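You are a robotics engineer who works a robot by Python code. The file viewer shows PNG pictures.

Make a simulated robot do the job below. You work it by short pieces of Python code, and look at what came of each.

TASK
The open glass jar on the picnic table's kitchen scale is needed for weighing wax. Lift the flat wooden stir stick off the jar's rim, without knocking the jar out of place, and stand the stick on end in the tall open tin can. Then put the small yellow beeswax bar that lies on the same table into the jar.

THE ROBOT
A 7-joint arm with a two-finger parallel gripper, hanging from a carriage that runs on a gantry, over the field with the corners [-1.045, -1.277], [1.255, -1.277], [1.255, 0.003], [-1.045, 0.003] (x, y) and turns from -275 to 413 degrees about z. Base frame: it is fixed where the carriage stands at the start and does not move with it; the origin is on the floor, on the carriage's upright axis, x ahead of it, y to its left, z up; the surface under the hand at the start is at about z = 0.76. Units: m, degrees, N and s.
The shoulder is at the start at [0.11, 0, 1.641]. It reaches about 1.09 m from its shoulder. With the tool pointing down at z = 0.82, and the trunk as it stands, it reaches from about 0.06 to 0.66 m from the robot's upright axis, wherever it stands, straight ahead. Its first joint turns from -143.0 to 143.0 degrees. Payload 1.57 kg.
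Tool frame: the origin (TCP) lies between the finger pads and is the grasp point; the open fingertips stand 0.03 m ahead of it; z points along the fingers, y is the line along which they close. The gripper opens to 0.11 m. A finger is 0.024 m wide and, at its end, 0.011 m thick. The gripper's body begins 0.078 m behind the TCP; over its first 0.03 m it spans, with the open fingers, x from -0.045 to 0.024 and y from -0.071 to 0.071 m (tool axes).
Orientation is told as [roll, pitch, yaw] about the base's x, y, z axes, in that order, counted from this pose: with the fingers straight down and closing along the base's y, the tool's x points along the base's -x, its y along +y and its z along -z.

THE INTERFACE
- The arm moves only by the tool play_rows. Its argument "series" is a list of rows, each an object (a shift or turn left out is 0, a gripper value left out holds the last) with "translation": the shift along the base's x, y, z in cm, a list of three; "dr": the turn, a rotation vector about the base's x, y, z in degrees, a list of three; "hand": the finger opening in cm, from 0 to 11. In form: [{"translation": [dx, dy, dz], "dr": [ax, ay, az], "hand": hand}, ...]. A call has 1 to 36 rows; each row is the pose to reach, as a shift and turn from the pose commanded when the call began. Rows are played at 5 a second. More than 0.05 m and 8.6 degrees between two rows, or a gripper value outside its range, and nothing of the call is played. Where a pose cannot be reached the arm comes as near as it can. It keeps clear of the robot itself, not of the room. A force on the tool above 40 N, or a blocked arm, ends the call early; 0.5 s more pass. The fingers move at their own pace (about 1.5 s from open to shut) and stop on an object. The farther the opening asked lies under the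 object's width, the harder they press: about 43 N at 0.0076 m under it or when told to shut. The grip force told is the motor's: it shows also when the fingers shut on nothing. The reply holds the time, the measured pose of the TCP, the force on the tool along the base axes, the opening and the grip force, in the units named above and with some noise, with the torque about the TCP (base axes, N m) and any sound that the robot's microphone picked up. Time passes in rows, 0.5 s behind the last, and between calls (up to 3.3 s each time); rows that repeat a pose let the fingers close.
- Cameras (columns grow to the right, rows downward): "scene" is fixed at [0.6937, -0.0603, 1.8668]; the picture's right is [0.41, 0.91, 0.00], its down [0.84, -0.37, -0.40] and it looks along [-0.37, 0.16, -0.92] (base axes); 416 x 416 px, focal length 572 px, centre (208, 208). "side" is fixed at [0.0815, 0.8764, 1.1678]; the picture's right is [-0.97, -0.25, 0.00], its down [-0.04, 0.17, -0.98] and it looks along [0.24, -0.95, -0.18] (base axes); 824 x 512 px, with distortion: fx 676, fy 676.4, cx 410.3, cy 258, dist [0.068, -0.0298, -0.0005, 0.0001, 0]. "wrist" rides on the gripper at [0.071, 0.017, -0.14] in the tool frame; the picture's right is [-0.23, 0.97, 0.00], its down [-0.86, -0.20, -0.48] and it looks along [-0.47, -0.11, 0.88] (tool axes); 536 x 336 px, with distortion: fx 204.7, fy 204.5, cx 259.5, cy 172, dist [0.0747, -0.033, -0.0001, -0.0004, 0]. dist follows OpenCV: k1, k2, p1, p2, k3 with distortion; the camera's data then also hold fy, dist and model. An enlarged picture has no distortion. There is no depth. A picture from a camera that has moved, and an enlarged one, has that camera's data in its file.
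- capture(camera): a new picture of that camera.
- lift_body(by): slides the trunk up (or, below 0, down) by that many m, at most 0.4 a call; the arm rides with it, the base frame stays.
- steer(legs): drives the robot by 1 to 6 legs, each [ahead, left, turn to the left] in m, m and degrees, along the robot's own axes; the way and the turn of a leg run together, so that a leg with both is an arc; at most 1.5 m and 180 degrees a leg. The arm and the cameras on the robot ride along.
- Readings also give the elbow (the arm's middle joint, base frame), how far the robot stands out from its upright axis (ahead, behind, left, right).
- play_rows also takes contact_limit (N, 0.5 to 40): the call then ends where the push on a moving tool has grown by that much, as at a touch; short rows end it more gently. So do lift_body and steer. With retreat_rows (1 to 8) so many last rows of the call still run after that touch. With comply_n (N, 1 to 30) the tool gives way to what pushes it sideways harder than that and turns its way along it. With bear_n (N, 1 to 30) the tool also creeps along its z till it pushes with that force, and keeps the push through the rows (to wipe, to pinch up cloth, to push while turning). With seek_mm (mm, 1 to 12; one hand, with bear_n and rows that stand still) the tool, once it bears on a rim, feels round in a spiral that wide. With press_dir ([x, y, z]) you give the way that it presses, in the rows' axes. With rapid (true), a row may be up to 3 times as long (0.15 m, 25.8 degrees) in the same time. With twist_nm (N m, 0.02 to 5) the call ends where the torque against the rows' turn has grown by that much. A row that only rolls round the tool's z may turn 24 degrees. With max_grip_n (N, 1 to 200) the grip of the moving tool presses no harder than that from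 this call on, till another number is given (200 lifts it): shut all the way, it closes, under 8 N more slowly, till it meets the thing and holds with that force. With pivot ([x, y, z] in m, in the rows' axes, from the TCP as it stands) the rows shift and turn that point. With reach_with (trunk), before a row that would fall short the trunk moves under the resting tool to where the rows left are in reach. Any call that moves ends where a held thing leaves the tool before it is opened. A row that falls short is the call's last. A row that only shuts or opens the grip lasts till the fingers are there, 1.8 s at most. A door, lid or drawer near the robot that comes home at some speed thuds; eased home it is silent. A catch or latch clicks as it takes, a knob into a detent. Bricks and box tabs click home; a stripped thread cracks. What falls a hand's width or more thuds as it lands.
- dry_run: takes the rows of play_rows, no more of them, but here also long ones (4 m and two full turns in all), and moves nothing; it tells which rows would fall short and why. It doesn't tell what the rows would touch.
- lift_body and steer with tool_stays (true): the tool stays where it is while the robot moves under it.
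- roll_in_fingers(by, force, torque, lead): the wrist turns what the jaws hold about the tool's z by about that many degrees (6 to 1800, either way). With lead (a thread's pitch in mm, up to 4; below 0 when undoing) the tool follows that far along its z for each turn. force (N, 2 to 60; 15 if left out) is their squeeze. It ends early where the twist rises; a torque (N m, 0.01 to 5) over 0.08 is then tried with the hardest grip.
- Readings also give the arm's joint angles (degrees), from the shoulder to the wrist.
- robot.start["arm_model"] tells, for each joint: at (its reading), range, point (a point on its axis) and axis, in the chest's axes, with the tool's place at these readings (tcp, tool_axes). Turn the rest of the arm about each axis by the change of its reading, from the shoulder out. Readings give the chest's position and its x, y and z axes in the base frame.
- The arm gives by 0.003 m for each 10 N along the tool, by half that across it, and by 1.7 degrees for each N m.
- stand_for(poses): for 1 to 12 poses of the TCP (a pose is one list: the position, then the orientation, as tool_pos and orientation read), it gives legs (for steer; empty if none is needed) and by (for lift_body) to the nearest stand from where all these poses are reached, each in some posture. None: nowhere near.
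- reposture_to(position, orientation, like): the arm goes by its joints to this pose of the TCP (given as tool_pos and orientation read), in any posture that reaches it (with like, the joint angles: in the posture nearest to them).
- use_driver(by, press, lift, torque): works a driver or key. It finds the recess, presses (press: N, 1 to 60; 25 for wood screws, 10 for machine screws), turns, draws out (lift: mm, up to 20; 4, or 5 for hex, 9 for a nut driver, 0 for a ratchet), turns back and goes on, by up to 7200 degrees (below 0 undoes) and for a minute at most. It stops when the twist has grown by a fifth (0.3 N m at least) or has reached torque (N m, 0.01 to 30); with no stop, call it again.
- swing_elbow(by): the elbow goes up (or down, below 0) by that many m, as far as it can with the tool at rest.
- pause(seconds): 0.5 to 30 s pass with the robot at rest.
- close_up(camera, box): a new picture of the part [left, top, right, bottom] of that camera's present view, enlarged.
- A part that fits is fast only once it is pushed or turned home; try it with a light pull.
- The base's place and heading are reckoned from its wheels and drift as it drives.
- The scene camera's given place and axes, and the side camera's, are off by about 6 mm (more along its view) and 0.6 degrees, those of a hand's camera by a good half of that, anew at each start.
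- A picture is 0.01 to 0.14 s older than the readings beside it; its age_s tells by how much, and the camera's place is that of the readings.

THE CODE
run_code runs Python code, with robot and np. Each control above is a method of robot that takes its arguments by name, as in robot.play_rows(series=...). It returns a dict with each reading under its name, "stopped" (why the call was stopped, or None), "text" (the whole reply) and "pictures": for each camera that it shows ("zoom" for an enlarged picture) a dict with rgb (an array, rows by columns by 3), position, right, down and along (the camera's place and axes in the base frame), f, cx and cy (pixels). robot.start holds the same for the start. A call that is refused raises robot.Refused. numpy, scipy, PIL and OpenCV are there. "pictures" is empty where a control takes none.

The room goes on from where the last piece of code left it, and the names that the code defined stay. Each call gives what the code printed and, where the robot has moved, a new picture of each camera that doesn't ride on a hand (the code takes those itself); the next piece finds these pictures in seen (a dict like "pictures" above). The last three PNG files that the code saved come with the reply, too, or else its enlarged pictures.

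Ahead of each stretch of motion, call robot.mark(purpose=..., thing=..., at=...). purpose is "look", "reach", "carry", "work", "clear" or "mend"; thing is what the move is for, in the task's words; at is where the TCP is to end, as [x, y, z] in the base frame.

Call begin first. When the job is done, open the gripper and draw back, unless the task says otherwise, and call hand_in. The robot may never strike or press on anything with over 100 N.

Request:
begin()

```text
The code runs in /workdir/runs/start0.
clock: 0.0
tool_pos: [0.7338, -0.2879, 1.1198]
orientation: [0.0, 0.0, -0.1]
contact_force: [0.2, -0.4, -0.4]
ft_torque: [0.01, -0.07, -0.02]
opening: 0.1098
grip_force: 0.0
joint angles: [16.2, 28.0, 5.9, 2.0, 1.2, -30.7, -27.9]
elbow: [0.5456, -0.1909, 1.4333]
trunk travel left (down, up): [-0.494, 0.101]
robot x, y, heading: [0.0018, 0.0024, -0.1]
stands out: [0.799, 0.14, 0.1, 0.359]
chest position: [0.0002, -0.0006, 1.5566]
chest axes: [[1.0, 0.0, 0.0], [0.0, 1.0, 0.0], [0.0, 0.0, 1.0]]
at 0 s; pictures: scene, side
```

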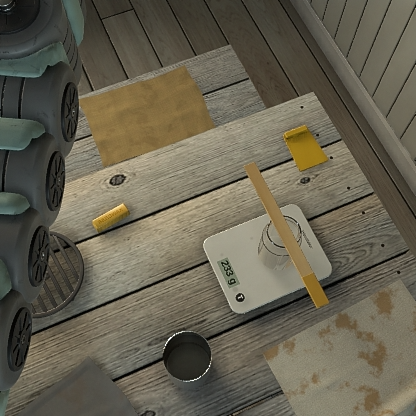

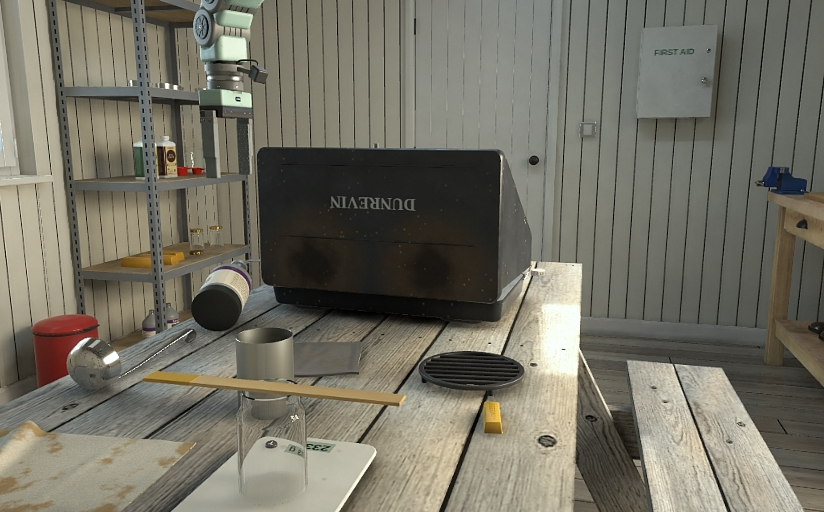

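```python
from PIL import Image
import cv2, json
print({k:v for k,v in robot.start.items() if k not in('pictures',)})
for k,p in robot.start['pictures'].items():
    print(k,{a:b for a,b in p.items() if a!='rgb'})
def sv(p,name): Image.fromarray(p['rgb']).save(name)
def cu(cam,box,name):
    r=robot.close_up(camera=cam,box=box)
    p=r['pictures']['zoom']; sv(p,name); print(name,p['rgb'].shape,{a:b for a,b in p.items() if a!='rgb'})
    return p
z1=cu('scene',[195,150,355,310],'z1.png')
z2=cu('side',[130,310,430,512],'z2.png')
r=robot.capture(camera='wrist'); w0=r['pictures']['wrist']; sv(w0,'w0.png'); print({a:b for a,b in w0.items() if a!='rgb'})
```

```text
{'stopped': None, 'text': 'clock: 0.0\ntool_pos: [0.7338, -0.2879, 1.1198]\norientation: [0.0, 0.0, -0.1]\ncontact_force: [0.2, -0.4, -0.4]\nft_torque: [0.01, -0.07, -0.02]\nopening: 0.1098\ngrip_force: 0.0\njoint angles: [16.2, 28.0, 5.9, 2.0, 1.2, -30.7, -27.9]\nelbow: [0.5456, -0.1909, 1.4333]\ntrunk travel left (down, up): [-0.494, 0.101]\nrobot x, y, heading: [0.0018, 0.0024, -0.1]\nstands out: [0.799, 0.14, 0.1, 0.359]\nchest position: [0.0002, -0.0006, 1.5566]\nchest axes: [[1.0, 0.0, 0.0], [0.0, 1.0, 0.0], [0.0, 0.0, 1.0]]', 'clock': 0.0, 'tool_pos': [0.7338, -0.2879, 1.1198], 'orientation': [0.0, 0.0, -0.1], 'contact_force': [0.2, -0.4, -0.4], 'ft_torque': [0.01, -0.07, -0.02], 'opening': 0.1098, 'grip_force': 0.0, 'joint angles': [16.2, 28.0, 5.9, 2.0, 1.2, -30.7, -27.9], 'elbow': [0.5456, -0.1909, 1.4333], 'trunk travel left (down, up)': [-0.494, 0.101], 'robot x, y, heading': [0.0018, 0.0024, -0.1], 'stands out': [0.799, 0.14, 0.1, 0.359], 'chest position': [0.0002, -0.0006, 1.5566], 'chest axes': [[1.0, 0.0, 0.0], [0.0, 1.0, 0.0], [0.0, 0.0, 1.0]], 'arm_model': {'at': [16.2, 27.99, 5.89, 2.02, 1.23, -30.73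, -27.87], 'range': [[-141.0, 141.0], [-24.0, 37.0], [-36.0, 36.0], [-17.0, 37.0], [-164.0, 164.0], [-39.0, 39.0], [-172.0, 172.0]], 'point': [[0.11, 0.0, 0.085], [0.1912, -0.0236, -0.094], [0.3135, -0.0661, -0.1076], [0.5431, -0.1881, -0.1207], [0.6007, -0.2185, -0.1182], [0.7329, -0.2884, -0.2031], [0.7329, -0.2884, -0.2631]], 'axis': [[0.0, 0.0, -1.0], [-0.8372, -2.8808, 0.0], [-0.2019, 0.0586, -1.9889], [-1.872, -3.5338, 0.0858], [0.8834, -0.4671, 0.0381], [-1.4022, -2.6521, 0.0001], [-0.0003, 0.0001, -1.0]], 'slides': [False, False, False, False, False, False, False], 'tcp': [0.7328, -0.2884, -0.4361], 'tool_axes': [[-1.0, -0.0001, 0.0003], [-0.0001, 1.0, 0.0001], [-0.0003, 0.0001, -1.0]]}}
scene {'position': array([ 0.6937, -0.0603,  1.8668]), 'right': array([0.4086, 0.9127, 0.    ]), 'down': array([ 0.8353, -0.3739, -0.403 ]), 'along': array([-0.3678,  0.1646, -0.9152]), 'f': 571.5, 'cx': 208.0, 'cy': 208.0, 'age_s': 0.118}
wrist {'position': array([ 0.6606, -0.2714,  1.2598]), 'right': array([0.2261, 0.9741, 0.002 ]), 'down': array([ 0.8554, -0.1995,  0.478 ]), 'along': array([ 0.4661, -0.1065, -0.8783]), 'f': 204.7, 'cx': 259.5, 'cy': 172.0, 'fy': 204.5, 'dist': array([ 0.0747, -0.033 , -0.0001, -0.0004,  0.    ]), 'model': 'radial', 'age_s': 0.115}
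side {'position': array([0.0815, 0.8764, 1.1678]), 'right': array([-0.9688, -0.2479,  0.    ]), 'down': array([-0.0442,  0.1726, -0.984 ]), 'along': array([ 0.244 , -0.9533, -0.1782]), 'f': 676.0, 'cx': 410.3, 'cy': 258.0, 'fy': 676.4, 'dist': array([ 0.068 , -0.0298, -0.0005,  0.0001,  0.    ]), 'model': 'radial', 'age_s': 0.116}
z1.png (416, 416, 3) {'position': array([ 0.6937, -0.0603,  1.8668]), 'right': array([0.4086, 0.9127, 0.    ]), 'down': array([ 0.8353, -0.3739, -0.403 ]), 'along': array([-0.3678,  0.1646, -0.9152]), 'f': 1485.8, 'cx': 33.8, 'cy': 150.8, 'age_s': 0.118}
z2.png (511, 824, 3) {'position': array([0.0815, 0.8764, 1.1678]), 'right': array([-0.9688, -0.2479,  0.    ]), 'down': array([-0.0442,  0.1726, -0.984 ]), 'along': array([ 0.244 , -0.9533, -0.1782]), 'f': 1725.2, 'cx': 740.7, 'cy': -131.5, 'age_s': 0.116}
{'position': array([ 0.6606, -0.2714,  1.2598]), 'right': array([0.2261, 0.9741, 0.002 ]), 'down': array([ 0.8554, -0.1995,  0.478 ]), 'along': array([ 0.4661, -0.1065, -0.8783]), 'f': 204.7, 'cx': 259.5, 'cy': 172.0, 'fy': 204.5, 'dist': array([ 0.0747, -0.033 , -0.0001, -0.0004,  0.    ]), 'model': 'radial', 'age_s': 0.115}
at 0 s; pictures: z1.png, z2.png, w0.png
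```

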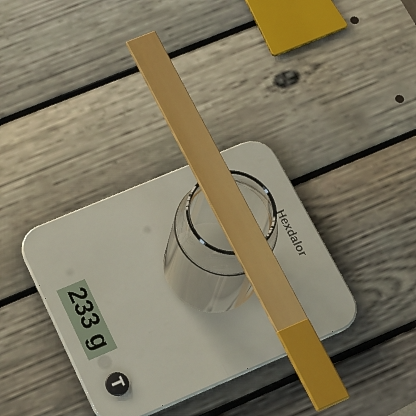

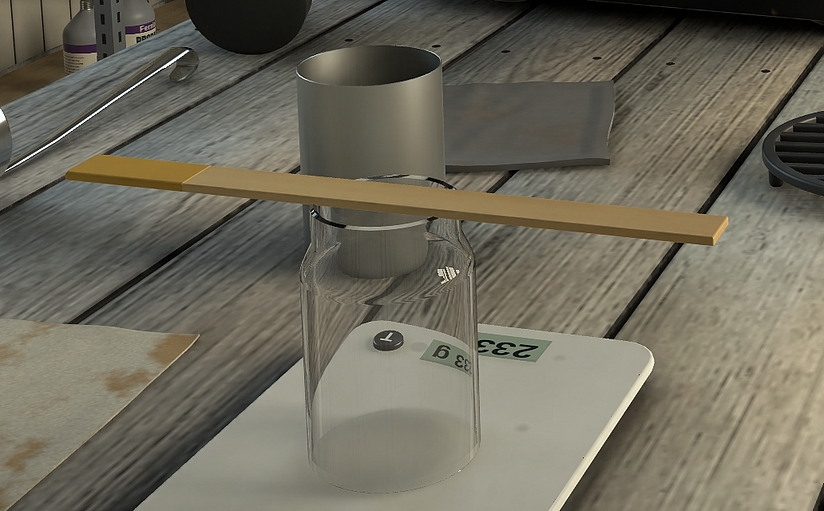

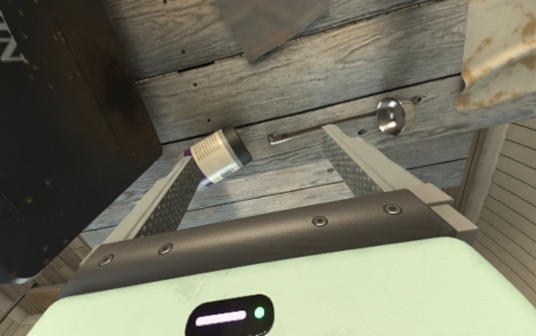

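```python
z3=cu('scene',[152,320,222,390],'z3.png')
z4=cu('scene',[76,181,146,251],'z4.png')
z5=cu('scene',[270,112,340,182],'z5.png')
```

```text
z3.png (416, 416, 3) {'position': array([ 0.6937, -0.0603,  1.8668]), 'right': array([0.4086, 0.9127, 0.    ]), 'down': array([ 0.8353, -0.3739, -0.403 ]), 'along': array([-0.3678,  0.1646, -0.9152]), 'f': 3396.2, 'cx': 332.8, 'cy': -665.6, 'age_s': 0.118}
z4.png (416, 416, 3) {'position': array([ 0.6937, -0.0603,  1.8668]), 'right': array([0.4086, 0.9127, 0.    ]), 'down': array([ 0.8353, -0.3739, -0.403 ]), 'along': array([-0.3678,  0.1646, -0.9152]), 'f': 3396.2, 'cx': 784.5, 'cy': 160.5, 'age_s': 0.118}
z5.png (416, 416, 3) {'position': array([ 0.6937, -0.0603,  1.8668]), 'right': array([0.4086, 0.9127, 0.    ]), 'down': array([ 0.8353, -0.3739, -0.403 ]), 'along': array([-0.3678,  0.1646, -0.9152]), 'f': 3396.2, 'cx': -368.5, 'cy': 570.5, 'age_s': 0.118}
at 0 s; pictures: z3.png, z4.png, z5.png
```

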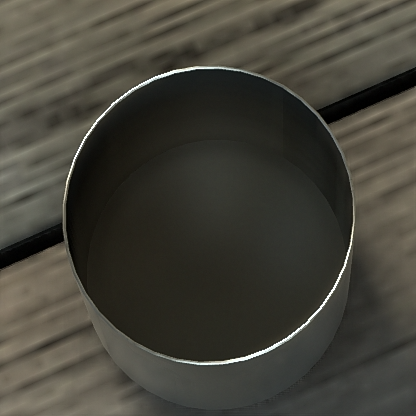

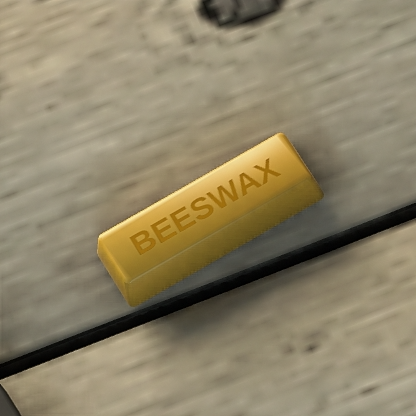

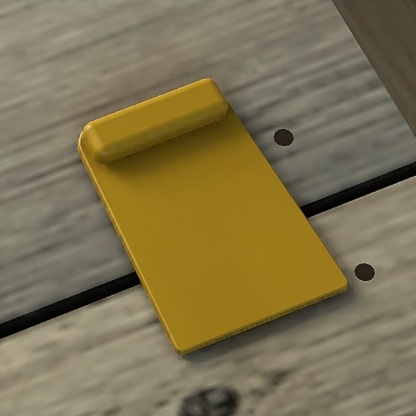

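```python
z6=cu('side',[180,315,360,427],'z6.png')
z7=cu('side',[425,375,562,460],'z7.png')
z8=cu('side',[80,0,400,200],'z8.png')
```

```text
z6.png (511, 824, 3) {'position': array([0.0815, 0.8764, 1.1678]), 'right': array([-0.9688, -0.2479,  0.    ]), 'down': array([-0.0442,  0.1726, -0.984 ]), 'along': array([ 0.244 , -0.9533, -0.1782]), 'f': 3094.6, 'cx': 1049.5, 'cy': -259.3, 'age_s': 0.116}
z7.png (511, 824, 3) {'position': array([0.0815, 0.8764, 1.1678]), 'right': array([-0.9688, -0.2479,  0.    ]), 'down': array([-0.0442,  0.1726, -0.984 ]), 'along': array([ 0.244 , -0.9533, -0.1782]), 'f': 4088.0, 'cx': -88.6, 'cy': -703.5, 'age_s': 0.116}
z8.png (511, 824, 3) {'position': array([0.0815, 0.8764, 1.1678]), 'right': array([-0.9688, -0.2479,  0.    ]), 'down': array([-0.0442,  0.1726, -0.984 ]), 'along': array([ 0.244 , -0.9533, -0.1782]), 'f': 1741.9, 'cx': 844.6, 'cy': 658.1, 'age_s': 0.116}
at 0 s; pictures: z6.png, z7.png, z8.png
```

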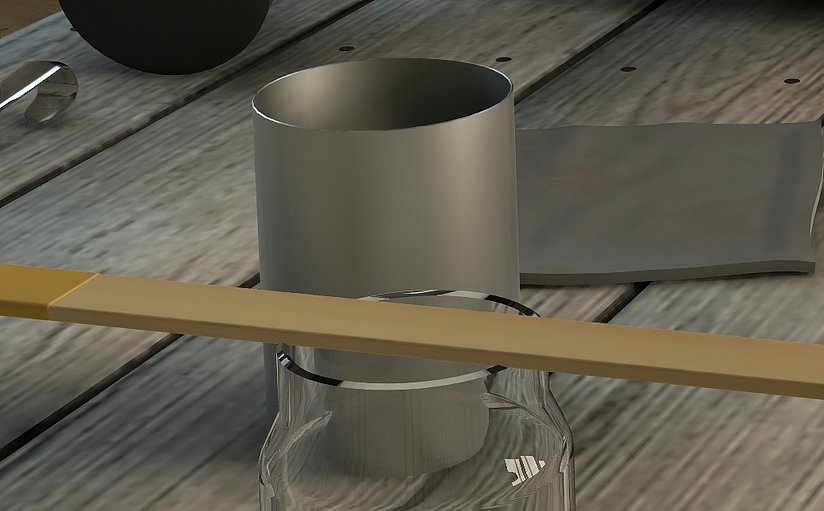

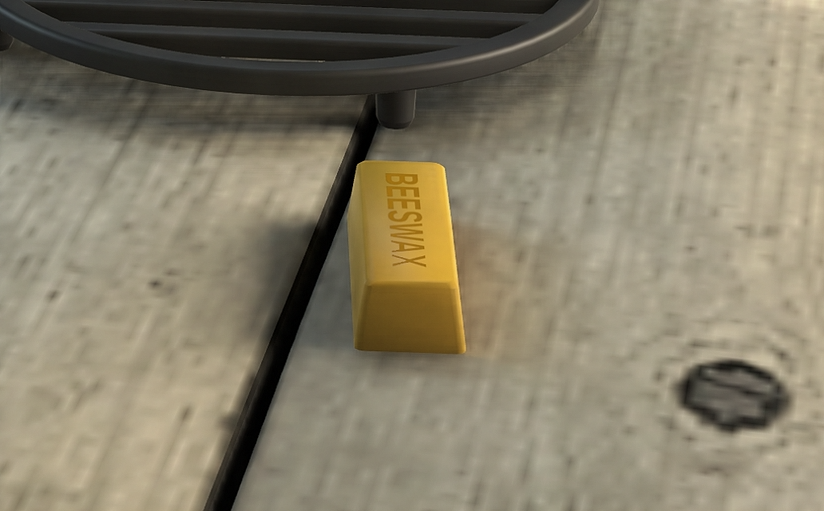

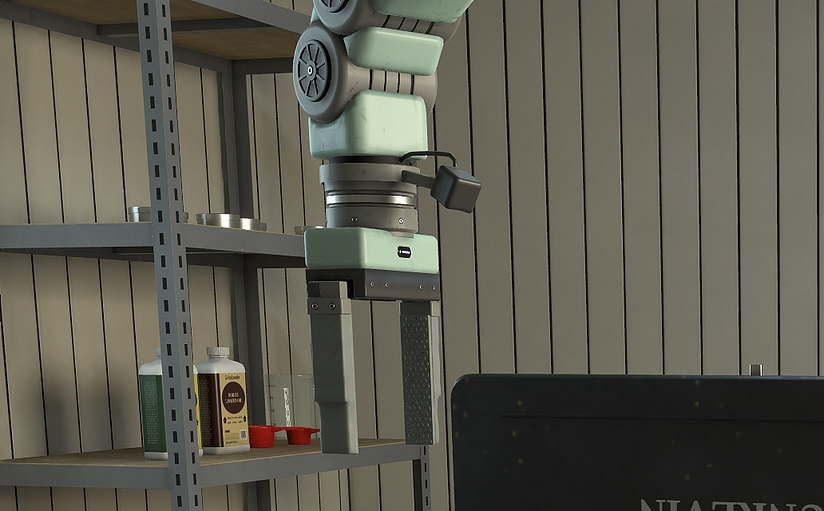

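```python
def ray(p,u,v):
    fx=p['f']; fy=p.get('fy',fx)
    if 'dist' in p and p['dist'] is not None:
        K=np.array([[fx,0,p['cx']],[0,fy,p['cy']],[0,0,1.]])
        x,y=cv2.undistortPoints(np.array([[[u,v]]],float),K,np.array(p['dist'],float))[0,0]
    else: x=(u-p['cx'])/fx; y=(v-p['cy'])/fy
    d=np.array(p['along'])+x*np.array(p['right'])+y*np.array(p['down'])
    return np.array(p['position'],float), d/np.linalg.norm(d)
def proj(p,X):
    X=np.atleast_2d(X)-np.array(p['position'])
    c=np.stack([X@p['right'],X@p['down'],X@p['along']],1)
    fx=p['f']; fy=p.get('fy',fx)
    K=np.array([[fx,0,p['cx']],[0,fy,p['cy']],[0,0,1.]])
    d=np.array(p['dist'],float) if 'dist' in p else np.zeros(5)
    return cv2.projectPoints(c,np.zeros(3),np.zeros(3),K,d)[0][:,0]
def tri(*obs):
    A=np.zeros((3,3));b=np.zeros(3);rs=[ray(*o) for o in obs]
    for o,d in rs:
        M=np.eye(3)-np.outer(d,d);A+=M;b+=M@o
    X=np.linalg.solve(A,b)
    return X.round(4),[round(float(np.linalg.norm(np.cross(X-o,d))),4) for o,d in rs]
def onz(p,u,v,z):
    o,d=ray(p,u,v); return (o+d*(z-o[2])/d[2]).round(4)
print('stick bare far', tri((z1,127,42),(z2,729,215)))
print('stick bare near', tri((z1,156,31),(z2,713,235)))
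print('stick wax far', tri((z1,318,410),(z2,100,155)))
print('stick wax near', tri((z1,349,397),(z2,66,172)))
print('can', tri((z3,209,215),(z6,383,94)))
print('jar', tri((z1,232,212),(z6,413,339)))
print('bar top near R', tri((z4,281,133),(z7,457,284)))
print('bar top near L', tri((z4,307,172),(z7,367,284)))
print('bar top far R', tri((z4,98,238),(z7,443,164)))
print('bar top far L', tri((z4,126,282),(z7,358,162)))
print('bar bot near L', tri((z4,324,196),(z7,355,349)))
print('knot', tri((z4,240,5),(z7,735,395)))
print(proj(z8,np.array([[0.7338,-0.2879+0.055+0.0055,1.0898],[0.7338,-0.2879-0.055-0.0055,1.0898]])))
```

```text
stick bare far (array([0.2542, 0.2132, 0.8969]), [0.0021, 0.0021])
stick bare near (array([0.2548, 0.2366, 0.8973]), [0.0021, 0.0021])
stick wax far (array([0.5543, 0.2114, 0.8955]), [0.003, 0.003])
stick wax near (array([0.5552, 0.2347, 0.8955]), [0.0033, 0.0033])
can (array([ 0.5352, -0.0248,  0.8715]), [0.0041, 0.0041])
jar (array([0.4046, 0.2244, 0.8922]), [0.0028, 0.0028])
bar top near R (array([ 0.1768, -0.0206,  0.7749]), [0.0038, 0.0038])
bar top near L (array([ 0.196 , -0.0172,  0.7749]), [0.0052, 0.0052])
bar top far R (array([ 0.1886, -0.0927,  0.7748]), [0.0042, 0.0042])
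bar top far L (array([ 0.2088, -0.0891,  0.7749]), [0.0049, 0.0049])
bar bot near L (array([ 0.1989, -0.0146,  0.7592]), [0.0043, 0.0043])
knot (array([ 0.1133, -0.0158,  0.7568]), [0.003, 0.003])
[[335.21925367 455.3868139 ]
 [418.01903299 445.69305483]]
at 0 s; pictures: none, as the robot has not moved
```

```python
def cu(cam,box,name,scale=1):
    r=robot.close_up(camera=cam,box=box)
    p=r['pictures']['zoom']; im=Image.fromarray(p['rgb'])
    if scale!=1: im=im.resize((im.width*scale,im.height*scale),Image.BICUBIC)
    im.save(name); return p
j1=cu('scene',[249,197,319,267],'j1.png',2)
j2=cu('side',[203,360,340,445],'j2.png')
f1=cu('side',[158,100,295,185],'f1.png')
```

```text
at 0 s; pictures: j1.png, j2.png, f1.png
```

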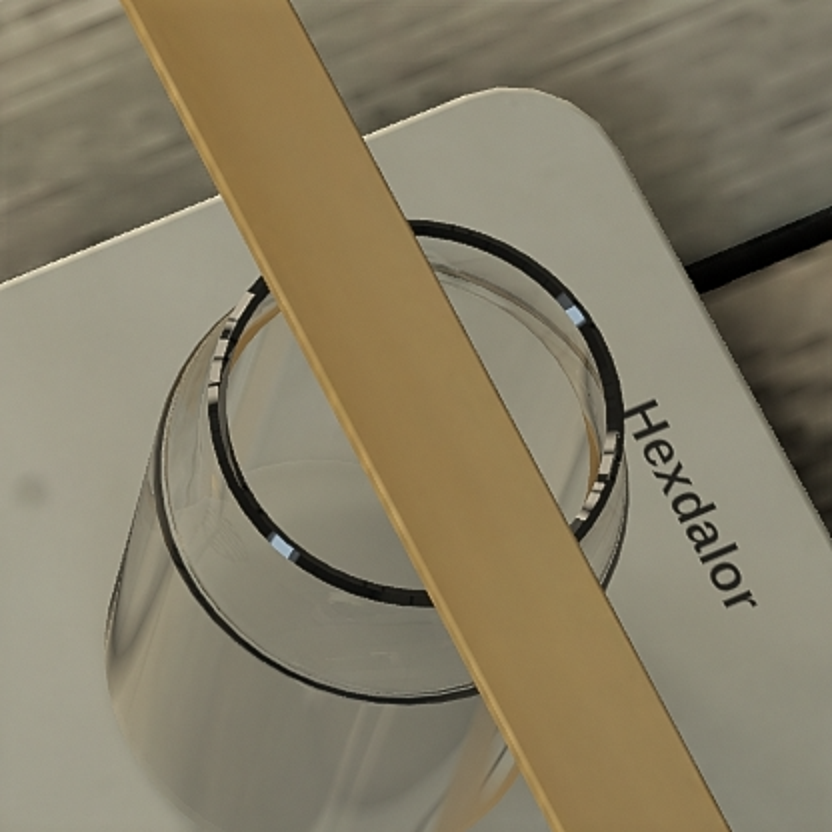

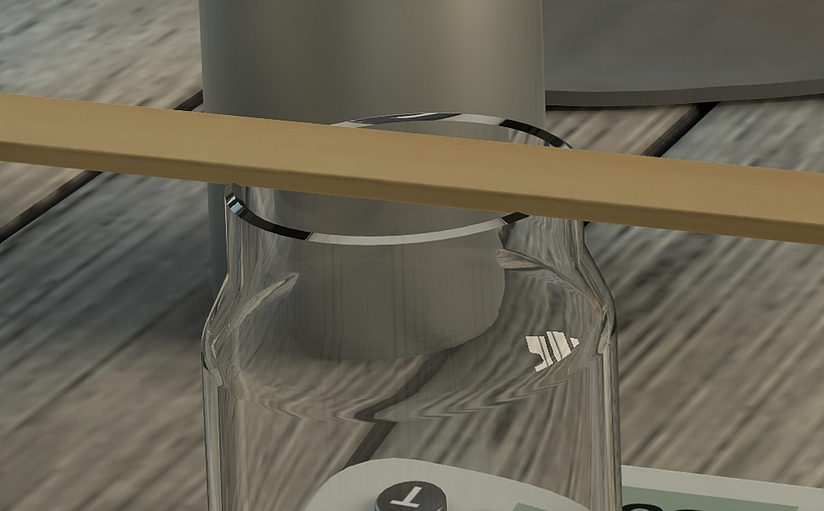

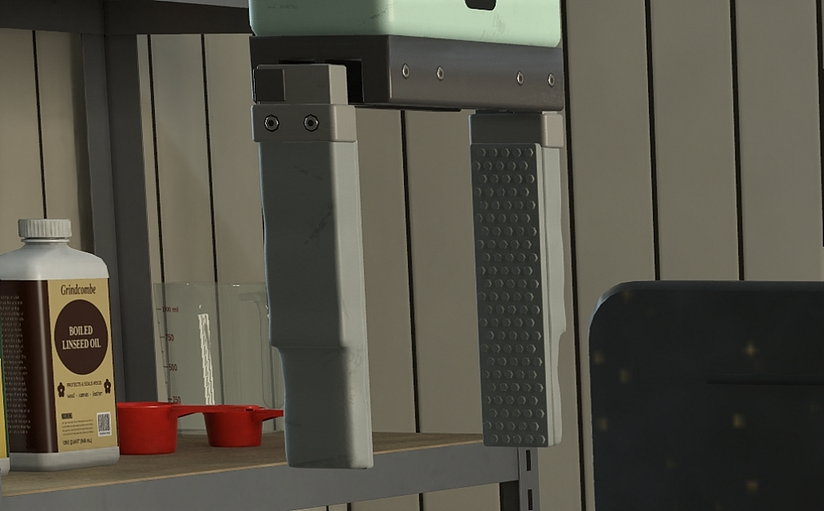

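```python
from scipy.spatial.transform import Rotation as Rot, Slerp
from scipy.optimize import least_squares
def fitc(P):
    P=np.array(P)[:,:2]; A=np.c_[2*P,np.ones(len(P))]; s=np.linalg.lstsq(A,(P**2).sum(1),rcond=None)[0]
    r=np.sqrt(s[2]+s[0]**2+s[1]**2); return s[:2].round(4),round(r,4),np.round(np.linalg.norm(P-s[:2],axis=1)-r,4)
jo=[(420,219),(500,240),(575,298),(615,370),(624,420),(612,490),(582,540),(430,606),(350,594),(275,553),(225,485),(208,410),(218,345),(260,279)]
print('jar scene outer',fitc([onz(j1,u/2,v/2,0.891) for u,v in jo]))
js=[(225,195),(250,224),(308,240),(380,245),(450,238),(502,225),(572,148),(540,130),(500,118),(440,112),(380,115),(335,123)]
print('jar side outer',fitc([onz(j2,u,v,0.891) for u,v in js]))
co=[(208,67),(290,90),(340,150),(354,215),(330,295),(270,350),(205,364),(130,339),(80,280),(64,215),(85,140),(140,85)]
print('can scene',fitc([onz(z3,u,v,0.8715) for u,v in co]))
cs=[(252,102),(280,77),(340,62),(410,57),(480,65),(513,87),(490,109),(440,124),(360,131),(290,125)]
print('can side',fitc([onz(z6,u,v,0.8715) for u,v in cs]))
print('T button',tri((z1,118,384),(z2,388,339)))
print('scale corner',tri((z1,25,236),(z2,647,346)))
R0=np.array([[-1,0,0],[0,1,0],[0,0,-1.]])
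def Rof(o): return Rot.from_euler('xyz',o,degrees=True).as_matrix()@R0
def oof(R): return Rot.from_matrix(R@R0.T).as_euler('xyz',degrees=True)
print(Rof([0,-50,0]))
P0=np.array(robot.start['tool_pos']); RR0=Rof(robot.start['orientation'])
def row(P,R,Pb,Rb,hand=None):
    d={'translation':[float(x) for x in (np.array(P)-Pb)*100],'dr':[float(x) for x in Rot.from_matrix(R@Rb.T).as_rotvec(degrees=True)]}
    if hand is not None: d['hand']=float(hand)
    return d
for a in (45,55):
    poses=[([0.26,0.224,0.97],Rof([0,-a,0])),([0.29,0.224,0.90],Rof([0,-a,0])),([0.29,0.224,1.0],Rof([0,-a,0])),([0.535,-0.025,1.18],Rof([0,90-a,0])),([0.535,-0.025,1.03],Rof([0,90-a,0]))]
    print(robot.dry_run(series=[row(p,R,P0,RR0) for p,R in poses])['text'])
```

```text
jar scene outer (array([0.4016, 0.2229]), np.float64(0.0321), array([ 0.0002,  0.0002, -0.0001, -0.0002,  0.    ,  0.0001,  0.0001,
       -0.0003, -0.0001,  0.0004,  0.0001, -0.0001, -0.0001, -0.0002]))
jar side outer (array([0.4089, 0.2228]), np.float64(0.0327), array([-0.0009, -0.0003, -0.0002,  0.0006,  0.0005,  0.0002, -0.0005,
       -0.0009, -0.0002,  0.0006,  0.0007,  0.0003]))
can scene (array([ 0.5309, -0.0263]), np.float64(0.0417), array([-0.    ,  0.0001, -0.0002, -0.0002, -0.0001,  0.0003,  0.0003,
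       -0.0002, -0.0005,  0.0001,  0.0001,  0.0002]))
can side (array([ 0.5386, -0.0227]), np.float64(0.0422), array([-0.0002,  0.0004,  0.0003, -0.    , -0.0006, -0.0001,  0.0003,
        0.0006, -0.0004, -0.0003]))
T button (array([0.4585, 0.1177, 0.7732]), [0.0039, 0.0039])
scale corner (array([0.3241, 0.1012, 0.7783]), [0.0045, 0.0045])
[[-0.64278761  0.          0.76604444]
 [ 0.          1.          0.        ]
 [-0.76604444  0.         -0.64278761]]
would fall short: row 1, 2, 3, 4, 5 (row 1: joint 3, 4 at its end (1 is at the shoulder); short by 0.384 m and 24.0 degrees; another posture of the arm reaches the last pose; with reach_with the robot looks for a place from which the rows are in reach)
would fall short: row 1, 2, 3, 4, 5 (row 1: joint 3, 4 at its end (1 is at the shoulder); short by 0.4 m and 31.0 degrees; another posture of the arm reaches the last pose; with reach_with the robot looks for a place from which the rows are in reach)
at 0 s; pictures: scene, side
```

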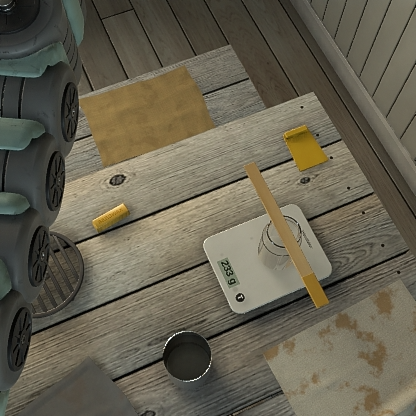

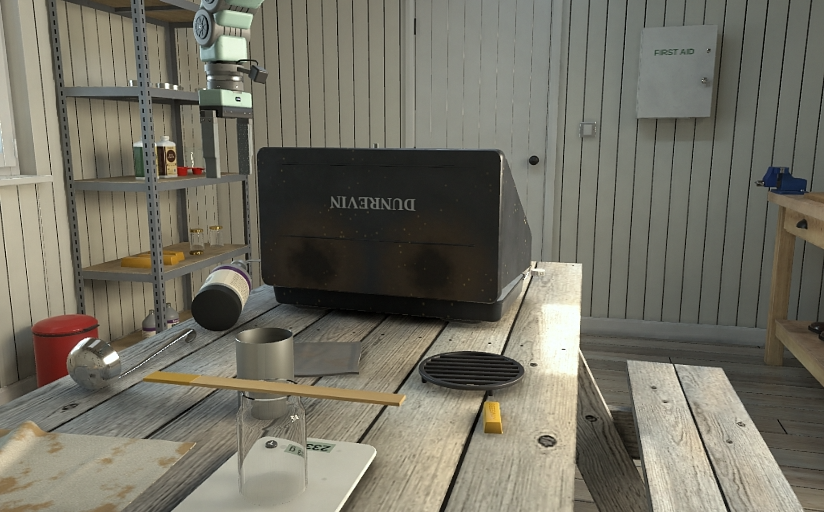

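```python
AM=robot.start['arm_model']; LIM=np.array(AM['range'])
def rx(a): return Rot.from_euler('x',a,degrees=True).as_matrix()
def ry(a): c,s=np.cos(np.radians(a)),np.sin(np.radians(a)); return np.array([[c,0,s],[0,1,0],[-s,0,c]])
def rz(a): c,s=np.cos(np.radians(a)),np.sin(np.radians(a)); return np.array([[c,-s,0],[s,c,0],[0,0,1]])
def rx(a): c,s=np.cos(np.radians(a)),np.sin(np.radians(a)); return np.array([[1,0,0],[0,c,-s],[0,s,c]])
CH=np.array([0.0002,-0.0006,1.5566])
def fk(q,ch=CH,hd=0):
    L=0.0651; R=rz(hd); p=ch+R@np.array([0.11,0,0.]); pts=[p.copy()]; R=R@rz(-q[0])
    def go(l):
        nonlocal p
        p=p+R@np.array([0,0,-l]); pts.append(p.copy())
    for i in range(3): R=R@ry(-q[1]); go(L)
    for i in range(2): R=R@rx(-q[2]); go(L)
    for i in range(4): R=R@ry(-q[3]); go(L)
    R=R@rz(-q[4]); go(0.059)
    for i in range(3): R=R@ry(-q[5]); go(L if i<2 else 0.06)
    R=R@rz(-q[6]); go(0.173)
    return p,R@R0,np.array(pts)
p,R,pts=fk(AM['at'],np.zeros(3)); print(p.round(4),AM['tcp']); print(R.round(4)); print(pts.round(4))
def ik(P,R,q0,ch=CH,hd=0,w=1e-4):
    q0=np.clip(np.array(q0,float),LIM[:,0]+.01,LIM[:,1]-.01); mul=np.array([1,3,2,4,1,3,1])
    def f(q):
        p,r,_=fk(q,ch,hd)
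        return np.r_[(p-P)*10,Rot.from_matrix(r@R.T).as_rotvec()*3,w*(q-q0)*mul]
    s=least_squares(f,q0,bounds=(LIM[:,0],LIM[:,1]))
    return s.x,np.linalg.norm(s.fun[:6])
np.set_printoptions(suppress=True,precision=4,linewidth=150)
for a in (40,50,60):
    q=[-45,-5,0,22,0,-15,0]
    poses=[([0.25,0.224,0.95],Rof([0,-a,0])),([0.285,0.224,0.90],Rof([0,-a,0])),([0.285,0.224,0.98],Rof([0,-a,0])),([0.41,0.1,1.13],Rof([0,45-a,0])),([0.535,-0.025,1.18],Rof([0,90-a,0])),([0.535,-0.025,1.03],Rof([0,90-a,0]))]
    for P,R in poses:
        q,e=ik(np.array(P),R,q); print(a,P,q.round(1),round(e,4),fk(q)[2][6].round(2))
```

```text
[ 0.7323 -0.2882 -0.436 ] [0.7328, -0.2884, -0.4361]
[[-1.e+00 -0.e+00 -2.e-04]
 [-0.e+00  1.e+00  1.e-04]
 [ 2.e-04  1.e-04 -1.e+00]]
[[ 0.11    0.      0.    ]
 [ 0.1393 -0.0085 -0.0575]
 [ 0.1912 -0.0236 -0.0939]
 [ 0.2533 -0.0416 -0.1007]
 [ 0.3133 -0.066  -0.1075]
 [ 0.3705 -0.0965 -0.1142]
 [ 0.4278 -0.127  -0.1187]
 [ 0.4853 -0.1575 -0.1208]
 [ 0.5428 -0.1879 -0.1206]
 [ 0.6003 -0.2183 -0.1181]
 [ 0.6524 -0.2459 -0.1159]
 [ 0.703  -0.2726 -0.147 ]
 [ 0.7324 -0.2882 -0.203 ]
 [ 0.7324 -0.2882 -0.263 ]
 [ 0.7323 -0.2882 -0.436 ]]
40 [0.25, 0.224, 0.95] [-100.6   -6.8  -20.3   32.5  -76.9  -29.7   71.9] 0.0001 [ 0.02 -0.08  1.21]
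40 [0.285, 0.224, 0.9] [-85.7  -7.2 -15.3  29.7 -66.4 -27.   73.2] 0.0 [ 0.03 -0.07  1.2 ]
40 [0.285, 0.224, 0.98] [-98.1  -6.8 -18.6  34.5 -73.8 -30.7  62.8] 0.0 [ 0.03 -0.08  1.21]
40 [0.41, 0.1, 1.13] [ -29.3    8.3  -36.    37.  -107.1  -39.   -37.8] 0.2484 [0.15 0.19 1.31]
40 [0.535, -0.025, 1.18] [  20.2    6.5  -36.    23.5 -103.6  -39.   -46. ] 2.2504 [0.26 0.11 1.29]
40 [0.535, -0.025, 1.03] [  2.   25.5  -0.   -2.   -1.7 -39.   -2.1] 0.1147 [ 0.44 -0.01  1.39]
50 [0.25, 0.224, 0.95] [-103.6   -6.4  -18.3   29.8  -84.3  -30.1   84.4] 0.0001 [ 0.04 -0.09  1.21]
50 [0.285, 0.224, 0.9] [-91.8  -6.6 -13.3  27.2 -75.  -27.7  88. ] 0.0 [ 0.04 -0.08  1.19]
50 [0.285, 0.224, 0.98] [-101.8   -6.8  -17.    32.   -81.6  -30.3   75.4] 0.0 [ 0.04 -0.09  1.2 ]
50 [0.41, 0.1, 1.13] [ -29.5    8.6  -36.    37.  -105.4  -38.5  -36.6] 0.2929 [0.15 0.19 1.31]
50 [0.535, -0.025, 1.18] [  16.2    7.2  -36.    25.2 -101.1  -39.   -44.6] 1.8958 [0.26 0.12 1.29]
50 [0.535, -0.025, 1.03] [ 38.   23.5 -22.6   0.3  -7.9 -39.    9.4] 0.0001 [ 0.4  -0.08  1.38]
60 [0.25, 0.224, 0.95] [-106.2   -5.6  -15.5   26.7  -89.2  -31.8   95.7] 0.0001 [ 0.05 -0.08  1.2 ]
60 [0.285, 0.224, 0.9] [-97.5  -5.5 -11.   24.2 -81.  -29.7 101.4] 0.0 [ 0.06 -0.07  1.19]
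60 [0.285, 0.224, 0.98] [-104.7   -6.4  -14.4   29.2  -87.4  -31.3   87.2] 0.0 [ 0.06 -0.09  1.2 ]
60 [0.41, 0.1, 1.13] [ -34.3    7.7  -36.    37.  -101.8  -35.7  -29.6] 0.614 [0.13 0.19 1.3 ]
60 [0.535, -0.025, 1.18] [ 11.8   8.  -36.   27.2 -99.8 -39.  -44.6] 1.532 [0.26 0.13 1.3 ]
60 [0.535, -0.025, 1.03] [ 60.9  19.  -36.    1.9 -25.8 -38.7  11.1] 0.0016 [ 0.35 -0.09  1.36]
at 0 s; pictures: none, as the robot has not moved
```

```python
MID=LIM.mean(1); HALF=(LIM[:,1]-LIM[:,0])/2; MUL=np.array([1,3,2,4,1,3,1.])
def ikc(P,R,q0,ch=CH,hd=0,w=2e-4,wl=0.05):
    q0=np.clip(np.array(q0,float),LIM[:,0]+.01,LIM[:,1]-.01)
    def f(q):
        p,r,_=fk(q,ch,hd); E=r@R.T
        return np.r_[(p-P)*30,Rot.from_matrix(E).as_rotvec()*10,w*(q-q0)*MUL,wl*((q-MID)/HALF)**3]
    s=least_squares(f,q0,bounds=(LIM[:,0],LIM[:,1]),max_nfev=80,x_scale=1/MUL)
    return s.x,np.linalg.norm(s.fun[:6])
def use(q): return np.abs((q-MID)/HALF).max().round(2)
import time; t=time.time()
for cx,dz in [(0,0),(0,0.09),(-0.25,0),(-0.25,0.09)]:
    ch=CH+[cx,0,dz]; print('---',cx,dz)
    a=45
    q,e=ikc(np.array([0.285,0.224,0.90]),Rof([0,-a,0]),[-45,-5,0,22,0,-15,0],ch); print('A',q.round(0),round(e,3),use(q))
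    for yaw in (-180,-135,-90,-60,0,60,90,135):
        qb,e=ikc(np.array([0.535,-0.025,1.17]),rz(yaw)@Rof([0,90-a,0]),[0,10,0,22,0,-30,np.clip(-yaw,-160,160)],ch)
        qc,e2=ikc(np.array([0.535,-0.025,1.03]),rz(yaw)@Rof([0,90-a,0]),qb,ch)
        print('B',yaw,qb.round(0),round(e,3),use(qb),'|',qc.round(0),round(e2,3),use(qc))
print(time.time()-t)
```

```text
--- 0 0
A [-79.  -7. -21.  28. -82. -23.  76.] 0.0 0.66
B -180 [ 12.  -2.  -0.  37.  11. -33. 172.] 2.744 1.0 | [  3.  -7. -22.  37. -15. -25. 141.] 0.001 0.99
B -135 [ 37.   4.  23.  35.  92. -31. 156.] 0.001 0.94 | [ 25.  -1.  21.  30.  78. -26. 135.] 0.0 0.78
B -90 [ 11.  10.  28.  23. 109. -39. 107.] 0.001 1.0 | [  4.   7.  25.  19.  93. -36.  88.] 0.0 0.93
B -60 [ -6.   8.  36.  21. 115. -39.  83.] 2.379 1.0 | [-30.   7.  36.  10.  96. -39.  54.] 1.101 1.0
B 0 [-29.  35.  22.  -8. -19. -38. -11.] 0.001 0.96 | [ -1.  27.   2.  -5.  -2. -36.  -3.] 0.001 0.92
B 60 [  11.    8.  -36.   20. -116.  -39.  -86.] 1.764 1.0 | [ 36.   8. -36.   9. -97. -39. -57.] 0.582 1.0
B 90 [ -10.    9.  -26.   25. -107.  -38. -114.] 0.0 0.97 | [ -2.   6. -25.  21. -94. -34. -95.] 0.0 0.88
B 135 [ -32.    3.  -21.   37.  -86.  -31. -163.] 0.001 1.0 | [ -20.   -2.  -19.   32.  -70.  -26. -142.] 0.0 0.82
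--- 0 0.09
A [-67.  -6. -15.  21. -80. -20.  92.] 0.0 0.54
B -180 [  7.  -6.  -1.  37.   4. -28. 172.] 0.88 1.0 | [ 21.  -8. -21.  31.  -5. -20. 128.] 0.0 0.77
B -135 [ 30.   0.  21.  33.  81. -28. 142.] 0.001 0.84 | [ 17.  -2.  17.  26.  72. -24. 120.] 0.0 0.7
B -90 [  9.   8.  25.  21.  97. -38.  95.] 0.0 0.96 | [ -2.   7.  22.  14.  84. -34.  73.] 0.0 0.87
B -60 [-20.   7.  36.  15. 104. -39.  66.] 1.544 1.0 | [ -1.  24.  14.  -6.  30. -31.  21.] 0.0 0.79
B 0 [-14.  31.  11.  -8.  -7. -35.  -7.] 0.0 0.9 | [  2.  21.  -0.   2.  -2. -38.  -2.] 0.694 0.96
B 60 [  25.    7.  -36.   15. -105.  -39.  -70.] 0.977 1.0 | [ 14.  24. -19.  -7. -34. -30. -21.] 0.0 0.78
B 90 [  -6.    7.  -25.   23.  -98.  -36. -102.] 0.0 0.92 | [  5.   5. -22.  16. -86. -32. -80.] 0.0 0.83
B 135 [ -26.   -1.  -19.   34.  -73.  -28. -148.] 0.001 0.89 | [ -13.   -3.  -14.   27.  -63.  -23. -127.] 0.0 0.74
--- -0.25 0
A [-33.  -2. -11.  24. -48. -18.  39.] 0.0 0.53
B -180 [ 19.   9. -24.  26. -32. -28. 155.] 0.0 0.9 | [ 29.   6. -23.  20. -26. -20. 155.] 0.0 0.9
B -135 [  3.  14.  16.  19.  64. -30. 134.] 0.001 0.78 | [ -1.  13.  15.  13.  63. -25. 116.] 0.0 0.67
B -90 [ 18.  28.   2.   0.  42. -33.  71.] 0.628 0.85 | [ 18.  24.   2.   0.  42. -29.  63.] 1.582 0.74
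B -60 [ 15.  29.   2.   1.  33. -37.  51.] 2.652 0.95 | [ 14.  25.   2.   1.  31. -33.  45.] 3.453 0.85
B 0 [  1.  31.  -0.  -1.  -1. -39.  -2.] 4.584 1.0 | [  2.  26.  -0.   1.  -1. -37.  -2.] 5.172 0.95
B 60 [-11.  29.  -2.   1. -35. -37. -54.] 2.401 0.94 | [-11.  25.  -2.   1. -33. -33. -48.] 3.222 0.83
B 90 [-14.  28.  -2.   0. -43. -33. -73.] 0.32 0.83 | [-14.  24.  -2.   0. -43. -28. -66.] 1.295 0.73
B 135 [   1.   13.  -16.   20.  -61.  -30. -140.] 0.001 0.82 | [   6.   12.  -15.   15.  -61.  -24. -122.] 0.0 0.71
--- -0.25 0.09
A [-41.   1.  -3.  18. -48. -15.  66.] 0.0 0.39
B -180 [ 24.   7. -22.  23. -27. -23. 156.] 0.0 0.91 | [ 36.   7. -21.  14. -24. -13. 159.] 0.001 0.92
B -135 [ 13.  13.   6.  18.  48. -29. 123.] 0.0 0.73 | [ 14.  15.   3.   8.  51. -21.  98.] 0.0 0.57
B -90 [ 18.  26.   2.   0.  42. -31.  66.] 1.172 0.78 | [ 17.  22.   2.   0.  43. -26.  59.] 2.5 0.67
B -60 [ 14.  27.   2.   1.  32. -35.  47.] 3.104 0.89 | [ 14.  23.   1.   1.  31. -30.  42.] 4.251 0.77
B 0 [  2.  28.  -0.   1.  -1. -39.  -2.] 4.884 0.99 | [  2.  24.  -0.   1.  -1. -34.  -2.] 5.855 0.87
B 60 [-11.  27.  -2.   1. -34. -34. -50.] 2.865 0.87 | [-10.  23.  -1.   1. -33. -30. -45.] 4.035 0.76
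B 90 [-14.  26.  -2.   0. -43. -30. -68.] 0.877 0.77 | [-13.  22.  -2.   0. -44. -25. -61.] 2.233 0.65
B 135 [ -30.   12.   14.   18.  -17.  -30. -120.] 0.0 0.76 | [ -31.   14.   10.    8.  -29.  -20. -104.] 0.0 0.6
2.6021816730499268
at 0 s; pictures: none, as the robot has not moved
```

```python
def Ryp(yaw,pitch): return rz(yaw)@ry(pitch)@R0
def sim(way,q,ch=CH,n=6,verbose=True):
    worst=0;we=0;trav=0
    q,e=ikc(np.array(way[0][1]),Ryp(*way[0][2:]),q,ch)
    if verbose: print(way[0][0],q.round(0),round(e,3),use(q))
    for a,b in zip(way[:-1],way[1:]):
        u=0;ee=0
        for t in np.linspace(0,1,n+1)[1:]:
            P=np.array(a[1])*(1-t)+np.array(b[1])*t
            qn,e=ikc(P,Ryp(a[2]*(1-t)+b[2]*t,a[3]*(1-t)+b[3]*t),q,ch,w=6e-4); trav+=np.abs((qn-q)*MUL).max(); q=qn
            u=max(u,use(q));ee=max(ee,e)
        if verbose: print(b[0],q.round(0),'err',round(ee,3),'use',u)
    return q,trav
for dz in (0,0.09):
  for a,yb in ((65,0),(65,45),(65,90),(65,-80)):
    print('----',dz,a,yb)
    way=[('preA',[0.22,0.224,0.98],0,-a),('A',[0.29,0.224,0.897],0,-a),('upA',[0.29,0.224,0.95],0,-a),('mid',[0.40,0.12,1.1],yb/2,40-a),('preB',[0.49,-0.025,1.16],yb,80-a),('B',[0.475,-0.025,1.02],yb,80-a),('upB',[0.48,-0.025,1.12],yb,80-a)]
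    sim(way,[-70,-5,-15,25,-80,-25,80],CH+[0,0,dz])
```

```text
---- 0 65 0
preA [ -99.   -6.  -25.   25. -113.  -29.  101.] 0.0 0.75
A [ -78.   -6.  -17.   21. -105.  -25.  108.] err 0.0 use 0.73
upA [ -84.   -7.  -20.   25. -107.  -25.   98.] err 0.0 use 0.65
mid [-48.   3. -36.  37. -90. -29. -10.] err 2.387 use 1.0
preB [   1.    8.  -36.   33. -104.  -39.  -52.] err 2.611 use 1.0
B [ 25.   4. -36.  25. -84. -39. -39.] err 2.289 use 1.0
upB [  7.   7. -36.  31. -97. -39. -48.] err 2.008 use 1.0
---- 0 65 45
preA [ -99.   -6.  -25.   25. -113.  -29.  101.] 0.0 0.75
A [ -78.   -6.  -17.   21. -105.  -25.  108.] err 0.0 use 0.73
upA [ -84.   -7.  -20.   25. -107.  -25.   98.] err 0.0 use 0.65
mid [-35.   3. -36.  37. -79. -32. -44.] err 3.057 use 1.0
preB [   0.    9.  -36.   31. -108.  -39.  -92.] err 2.395 use 1.0
B [  9.   5. -30.  28. -83. -39. -80.] err 0.846 use 1.0
upB [   4.    8.  -36.   30. -103.  -39.  -89.] err 0.573 use 1.0
---- 0 65 90
preA [ -99.   -6.  -25.   25. -113.  -29.  101.] 0.0 0.75
A [ -78.   -6.  -17.   21. -105.  -25.  108.] err 0.0 use 0.73
upA [ -84.   -7.  -20.   25. -107.  -25.   98.] err 0.0 use 0.65
mid [  2.   3.  36.  37.  90. -29.  10.] err 2.912 use 1.0
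preB [  9.   8.  36.  37.  93. -39. -40.] err 2.429 use 1.0
B [-14.   2.  36.  32.  70. -39. -42.] err 2.14 use 1.0
upB [  7.   6.  36.  37.  87. -39. -39.] err 1.924 use 1.0
---- 0 65 -80
preA [ -99.   -6.  -25.   25. -113.  -29.  101.] 0.0 0.75
A [ -78.   -6.  -17.   21. -105.  -25.  108.] err 0.0 use 0.73
upA [ -84.   -7.  -20.   25. -107.  -25.   98.] err 0.0 use 0.65
mid [ -55.    4.  -33.   37. -103.  -32.   31.] err 0.55 use 1.0
preB [ -3.   8. -36.  37. -96. -39.  22.] err 2.818 use 1.0
B [ 25.   3. -36.  30. -71. -39.  27.] err 2.552 use 1.0
upB [  2.   6. -36.  36. -88. -39.  24.] err 2.327 use 1.0
---- 0.09 65 0
preA [ -84.   -5.  -20.   18. -110.  -28.  116.] 0.0 0.72
A [ -74.   -2.  -12.   13. -101.  -26.  129.] err 0.0 use 0.75
upA [ -75.   -5.  -15.   18. -104.  -25.  116.] err 0.0 use 0.74
mid [-45.  -4. -36.  37. -68. -24.  -9.] err 0.996 use 1.0
preB [ 19.   5. -36.  27. -88. -39. -41.] err 1.209 use 1.0
B [ 29.   3. -29.  22. -65. -38. -31.] err 0.762 use 1.0
upB [ 24.   5. -36.  25. -85. -39. -39.] err 0.418 use 1.0
---- 0.09 65 45
preA [ -84.   -5.  -20.   18. -110.  -28.  116.] 0.0 0.72
A [ -74.   -2.  -12.   13. -101.  -26.  129.] err 0.0 use 0.75
upA [ -75.   -5.  -15.   18. -104.  -25.  116.] err 0.0 use 0.74
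mid [-32.  -5. -36.  37. -52. -26. -45.] err 1.519 use 1.0
preB [ 12.   6. -35.  27. -94. -39. -82.] err 1.29 use 1.0
B [ 18.   2. -27.  24. -70. -35. -71.] err 0.001 use 1.0
upB [  9.   5. -31.  27. -84. -39. -80.] err 0.001 use 1.0
---- 0.09 65 90
preA [ -84.   -5.  -20.   18. -110.  -28.  116.] 0.0 0.72
A [ -74.   -2.  -12.   13. -101.  -26.  129.] err 0.0 use 0.75
upA [ -75.   -5.  -15.   18. -104.  -25.  116.] err 0.0 use 0.74
mid [ -0.  -4.  36.  37.  68. -24.  10.] err 1.002 use 1.0
preB [ -7.   4.  36.  33.  74. -39. -43.] err 1.164 use 1.0
B [-24.  -0.  29.  29.  48. -37. -49.] err 0.74 use 1.0
upB [-13.   3.  36.  32.  70. -39. -42.] err 0.444 use 1.0
---- 0.09 65 -80
preA [ -84.   -5.  -20.   18. -110.  -28.  116.] 0.0 0.72
A [ -74.   -2.  -12.   13. -101.  -26.  129.] err 0.0 use 0.75
upA [ -75.   -5.  -15.   18. -104.  -25.  116.] err 0.0 use 0.74
mid [-51.  -2. -27.  36. -79. -32.  42.] err 0.001 use 0.95
preB [ 18.   4. -36.  32. -75. -39.  29.] err 1.497 use 1.0
B [ 34.   1. -29.  27. -52. -38.  33.] err 1.048 use 1.0
upB [ 24.   3. -36.  30. -72. -39.  28.] err 0.734 use 1.0
at 0 s; pictures: none, as the robot has not moved
```

```python
S=robot.start['pictures']['side']; SC=robot.start['pictures']['scene']
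print('oven base',onz(S,275,305,.76),onz(S,500,322,.76),'trivet',onz(S,471,368,.785),onz(S,420,368,.785))
for uv in [(258,148),(502,150)]:
    o,d=ray(S,*uv); print('oven top @y=-0.45',o+d*(-0.45-o[1])/d[1])
def full(a,yb,top):
    way=[('preA',[0.22,0.224,0.98],0,-a),('A',[0.29,0.224,0.897],0,-a),('upA',[0.29,0.224,0.95],0,-a),('mid',[0.40,0.12,1.1],yb/2,40-a),('preB',[0.49,-0.025,1.16],yb,80-a),('B',[0.475,-0.025,1.02],yb,80-a),('upB',[0.48,-0.025,1.12],yb,80-a)]
    if top: way+=[('preC',[0.18,0.02,0.88],99.6,60),('C',[0.186,-0.015,0.787],99.6,60),('upC',[0.2,0.,0.9],99.6,55),('preD',[0.405,0.224,1.0],60,-10),('D',[0.405,0.224,0.9],60,-10)]
    else: way+=[('preC',[0.18,0.02,0.88],-80.4,-52),('C',[0.186,-0.015,0.787],-80.4,-52),('upC',[0.2,0.,0.9],-80.4,-50),('preD',[0.405,0.224,1.0],-80,10),('D',[0.405,0.224,0.9],-80,10)]
    return way
for cx,dz in [(-0.15,0),(-0.22,0),(-0.3,0)]:
  for a,yb,top in ((60,0,True),(60,-60,False)):
    print('----',cx,dz,a,yb,top)
    print(sim(full(a,yb,top),[-40,0,-5,22,-50,-20,50],CH+[cx,0,dz])[1])
```

```text
oven base [ 0.8003 -0.5997  0.76  ] [ 0.2492 -0.5821  0.76  ] trivet [ 0.2515 -0.197   0.785 ] [ 0.334  -0.1756  0.785 ]
oven top @y=-0.45 [ 0.7526 -0.45    1.1405]
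oven top @y=-0.45 [ 0.2385 -0.45    1.1396]
---- -0.15 0 60 0 True
preA [-75.  -7. -19.  29. -91. -21.  74.] 0.0 0.7
A [-54.  -5. -11.  23. -83. -17.  83.] err 0.0 use 0.67
upA [-55.  -6. -15.  27. -82. -17.  69.] err 0.0 use 0.61
mid [-21.   5. -28.  35. -69. -36. -24.] err 0.001 use 0.96
preB [ 48.  31. -30.  -0.   6. -37.  14.] err 1.752 use 1.0
B [ 36.  29. -23.  -5.   0. -29.  10.] err 0.001 use 0.88
upB [ 46.  33. -30.  -4.  11. -32.  12.] err 0.001 use 0.85
preC [ -4.  20. -26. -16. -52. -27.  11.] err 0.002 use 0.99
C [-17.  15. -13. -10. -66. -27.   2.] err 0.001 use 0.94
upC [ 25.  19. -36. -17. -60. -29.   8.] err 0.25 use 1.0
preD [ 16.  36. -36. -17.  47. -10. -46.] err 1.129 use 1.0
D [ 19.  30. -33. -17.  13.  -5. -25.] err 0.925 use 1.0
629.09266394934
---- -0.15 0 60 -60 False
preA [-75.  -7. -19.  29. -91. -21.  74.] 0.0 0.7
A [-54.  -5. -11.  23. -83. -17.  83.] err 0.0 use 0.67
upA [-55.  -6. -15.  27. -82. -17.  69.] err 0.0 use 0.61
mid [-22.   6. -28.  32. -78. -35.  13.] err 0.0 use 0.9
preB [ 65.  23. -36.   6.  -2. -39.  66.] err 1.776 use 1.0
B [ 65.  24. -34.  -2.   1. -28.  62.] err 0.189 use 1.0
upB [ 59.  37. -36.  -9.  40. -25.  55.] err 0.067 use 1.0
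preC [  66.    7.  -32.  -17. -112.  -39.  172.] err 3.184 use 1.0
C [  64.    6.  -23.  -15. -129.  -35.  172.] err 0.758 use 1.0
upC [ 64.   9. -36. -17. -99. -37. 172.] err 1.102 use 1.0
preD [ 119.   -6.  -36.  -17. -104.  -32.  121.] err 1.828 use 1.0
D [ 107.   -4.  -33.  -12. -107.  -27.  113.] err 0.108 use 1.0
675.6346588433627
---- -0.22 0 60 0 True
preA [-59.  -6. -16.  28. -80. -18.  63.] 0.0 0.68
A [-43.  -3.  -9.  22. -76. -15.  76.] err 0.0 use 0.65
upA [-43.  -4. -12.  25. -72. -15.  60.] err 0.0 use 0.57
mid [ -8.   7. -27.  30. -61. -36. -18.] err 0.0 use 0.91
preB [  2.  30.  -0.   1.  -1. -38.  -2.] err 0.433 use 1.0
B [  2.  25.  -0.   1.  -1. -33.  -2.] err 0.471 use 0.95
upB [  2.  29.  -0.  -0.  -1. -36.  -2.] err 0.368 use 0.92
preC [ -2.  20. -24. -14. -57. -28.   1.] err 0.001 use 0.89
C [-22.  14.  -9.  -6. -63. -27. -12.] err 0.001 use 0.86
upC [  9.  23. -30. -17. -53. -25.   2.] err 0.002 use 0.99
preD [ 23.  35. -36. -14.  34. -10. -38.] err 0.004 use 1.0
D [ 23.  25. -27.  -9. -11. -12. -22.] err 0.002 use 0.95
627.2628048950621
---- -0.22 0 60 -60 False
preA [-59.  -6. -16.  28. -80. -18.  63.] 0.0 0.68
A [-43.  -3.  -9.  22. -76. -15.  76.] err 0.0 use 0.65
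upA [-43.  -4. -12.  25. -72. -15.  60.] err 0.0 use 0.57
mid [ -9.   8. -27.  27. -70. -35.  18.] err 0.0 use 0.91
preB [ 42.  29. -21.   2.  16. -34.  63.] err 0.433 use 1.0
B [ 31.  27. -13.  -2.  12. -28.  54.] err 0.0 use 0.83
upB [ 43.  30. -22.  -2.  17. -31.  60.] err 0.0 use 0.79
preC [ 53.  11. -36. -15. -93. -35. 172.] err 1.82 use 1.0
C [  35.   10.  -24.   -9. -102.  -30.  166.] err 0.002 use 1.0
upC [ 36.  18. -36. -14. -70. -30. 172.] err 0.551 use 1.0
preD [ 24.  32. -32. -11.  22. -15. 104.] err 0.564 use 1.0
D [ 19.  24. -23.  -6.  -5. -16. 108.] err 0.001 use 0.85
684.996100702564
---- -0.3 0 60 0 True
preA [-44.  -4. -12.  27. -67. -16.  52.] 0.0 0.63
A [-34.   0.  -6.  19. -70. -13.  71.] err 0.0 use 0.59
upA [-33.  -1.  -9.  23. -62. -14.  53.] err 0.0 use 0.48
mid [  4.  10. -24.  24. -48. -35.  -7.] err 0.0 use 0.89
preB [  2.  30.  -0.   1.  -1. -36.  -2.] err 1.907 use 0.98
B [  2.  26.  -0.   1.  -1. -31.  -2.] err 2.226 use 0.9
upB [  2.  29.  -0.   1.  -1. -35.  -2.] err 2.133 use 0.89
preC [-64.  21.  12. -11. -43. -22. -25.] err 1.482 use 0.92
C [-33.  12.  -2.   1. -54. -27. -33.] err 0.422 use 0.71
upC [ -7.   4. -18.  14. -88. -31. -70.] err 0.025 use 0.82
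preD [ 14.  17. -22.   9. -20. -30. -41.] err 0.0 use 0.89
D [ -4.  20.  -8.   2.  -2. -21. -41.] err 0.0 use 0.73
580.531799689494
---- -0.3 0 60 -60 False
preA [-44.  -4. -12.  27. -67. -16.  52.] 0.0 0.63
A [-34.   0.  -6.  19. -70. -13.  71.] err 0.0 use 0.59
upA [-33.  -1.  -9.  23. -62. -14.  53.] err 0.0 use 0.48
mid [  2.  12. -24.  21. -56. -35.  29.] err 0.0 use 0.9
preB [  8.  30.   1.   1.  16. -34.  52.] err 0.978 use 0.98
B [  8.  26.   1.   1.  16. -29.  49.] err 1.359 use 0.85
upB [  8.  29.   1.   1.  16. -33.  51.] err 1.259 use 0.84
preC [-85.  20.  24. -11. -29. -18. 141.] err 0.299 use 1.0
C [-65.  12.  12.  -0. -22. -24. 138.] err 0.001 use 0.8
upC [-95.  18.  30. -11. -18. -18. 128.] err 0.001 use 0.84
preD [-42.  27.  17.  -4.  16. -23.  82.] err 0.002 use 0.93
D [-17.  22.   0.   0.  11. -22.  91.] err 0.462 use 0.63
649.6558755588123
at 0 s; pictures: none, as the robot has not moved
```

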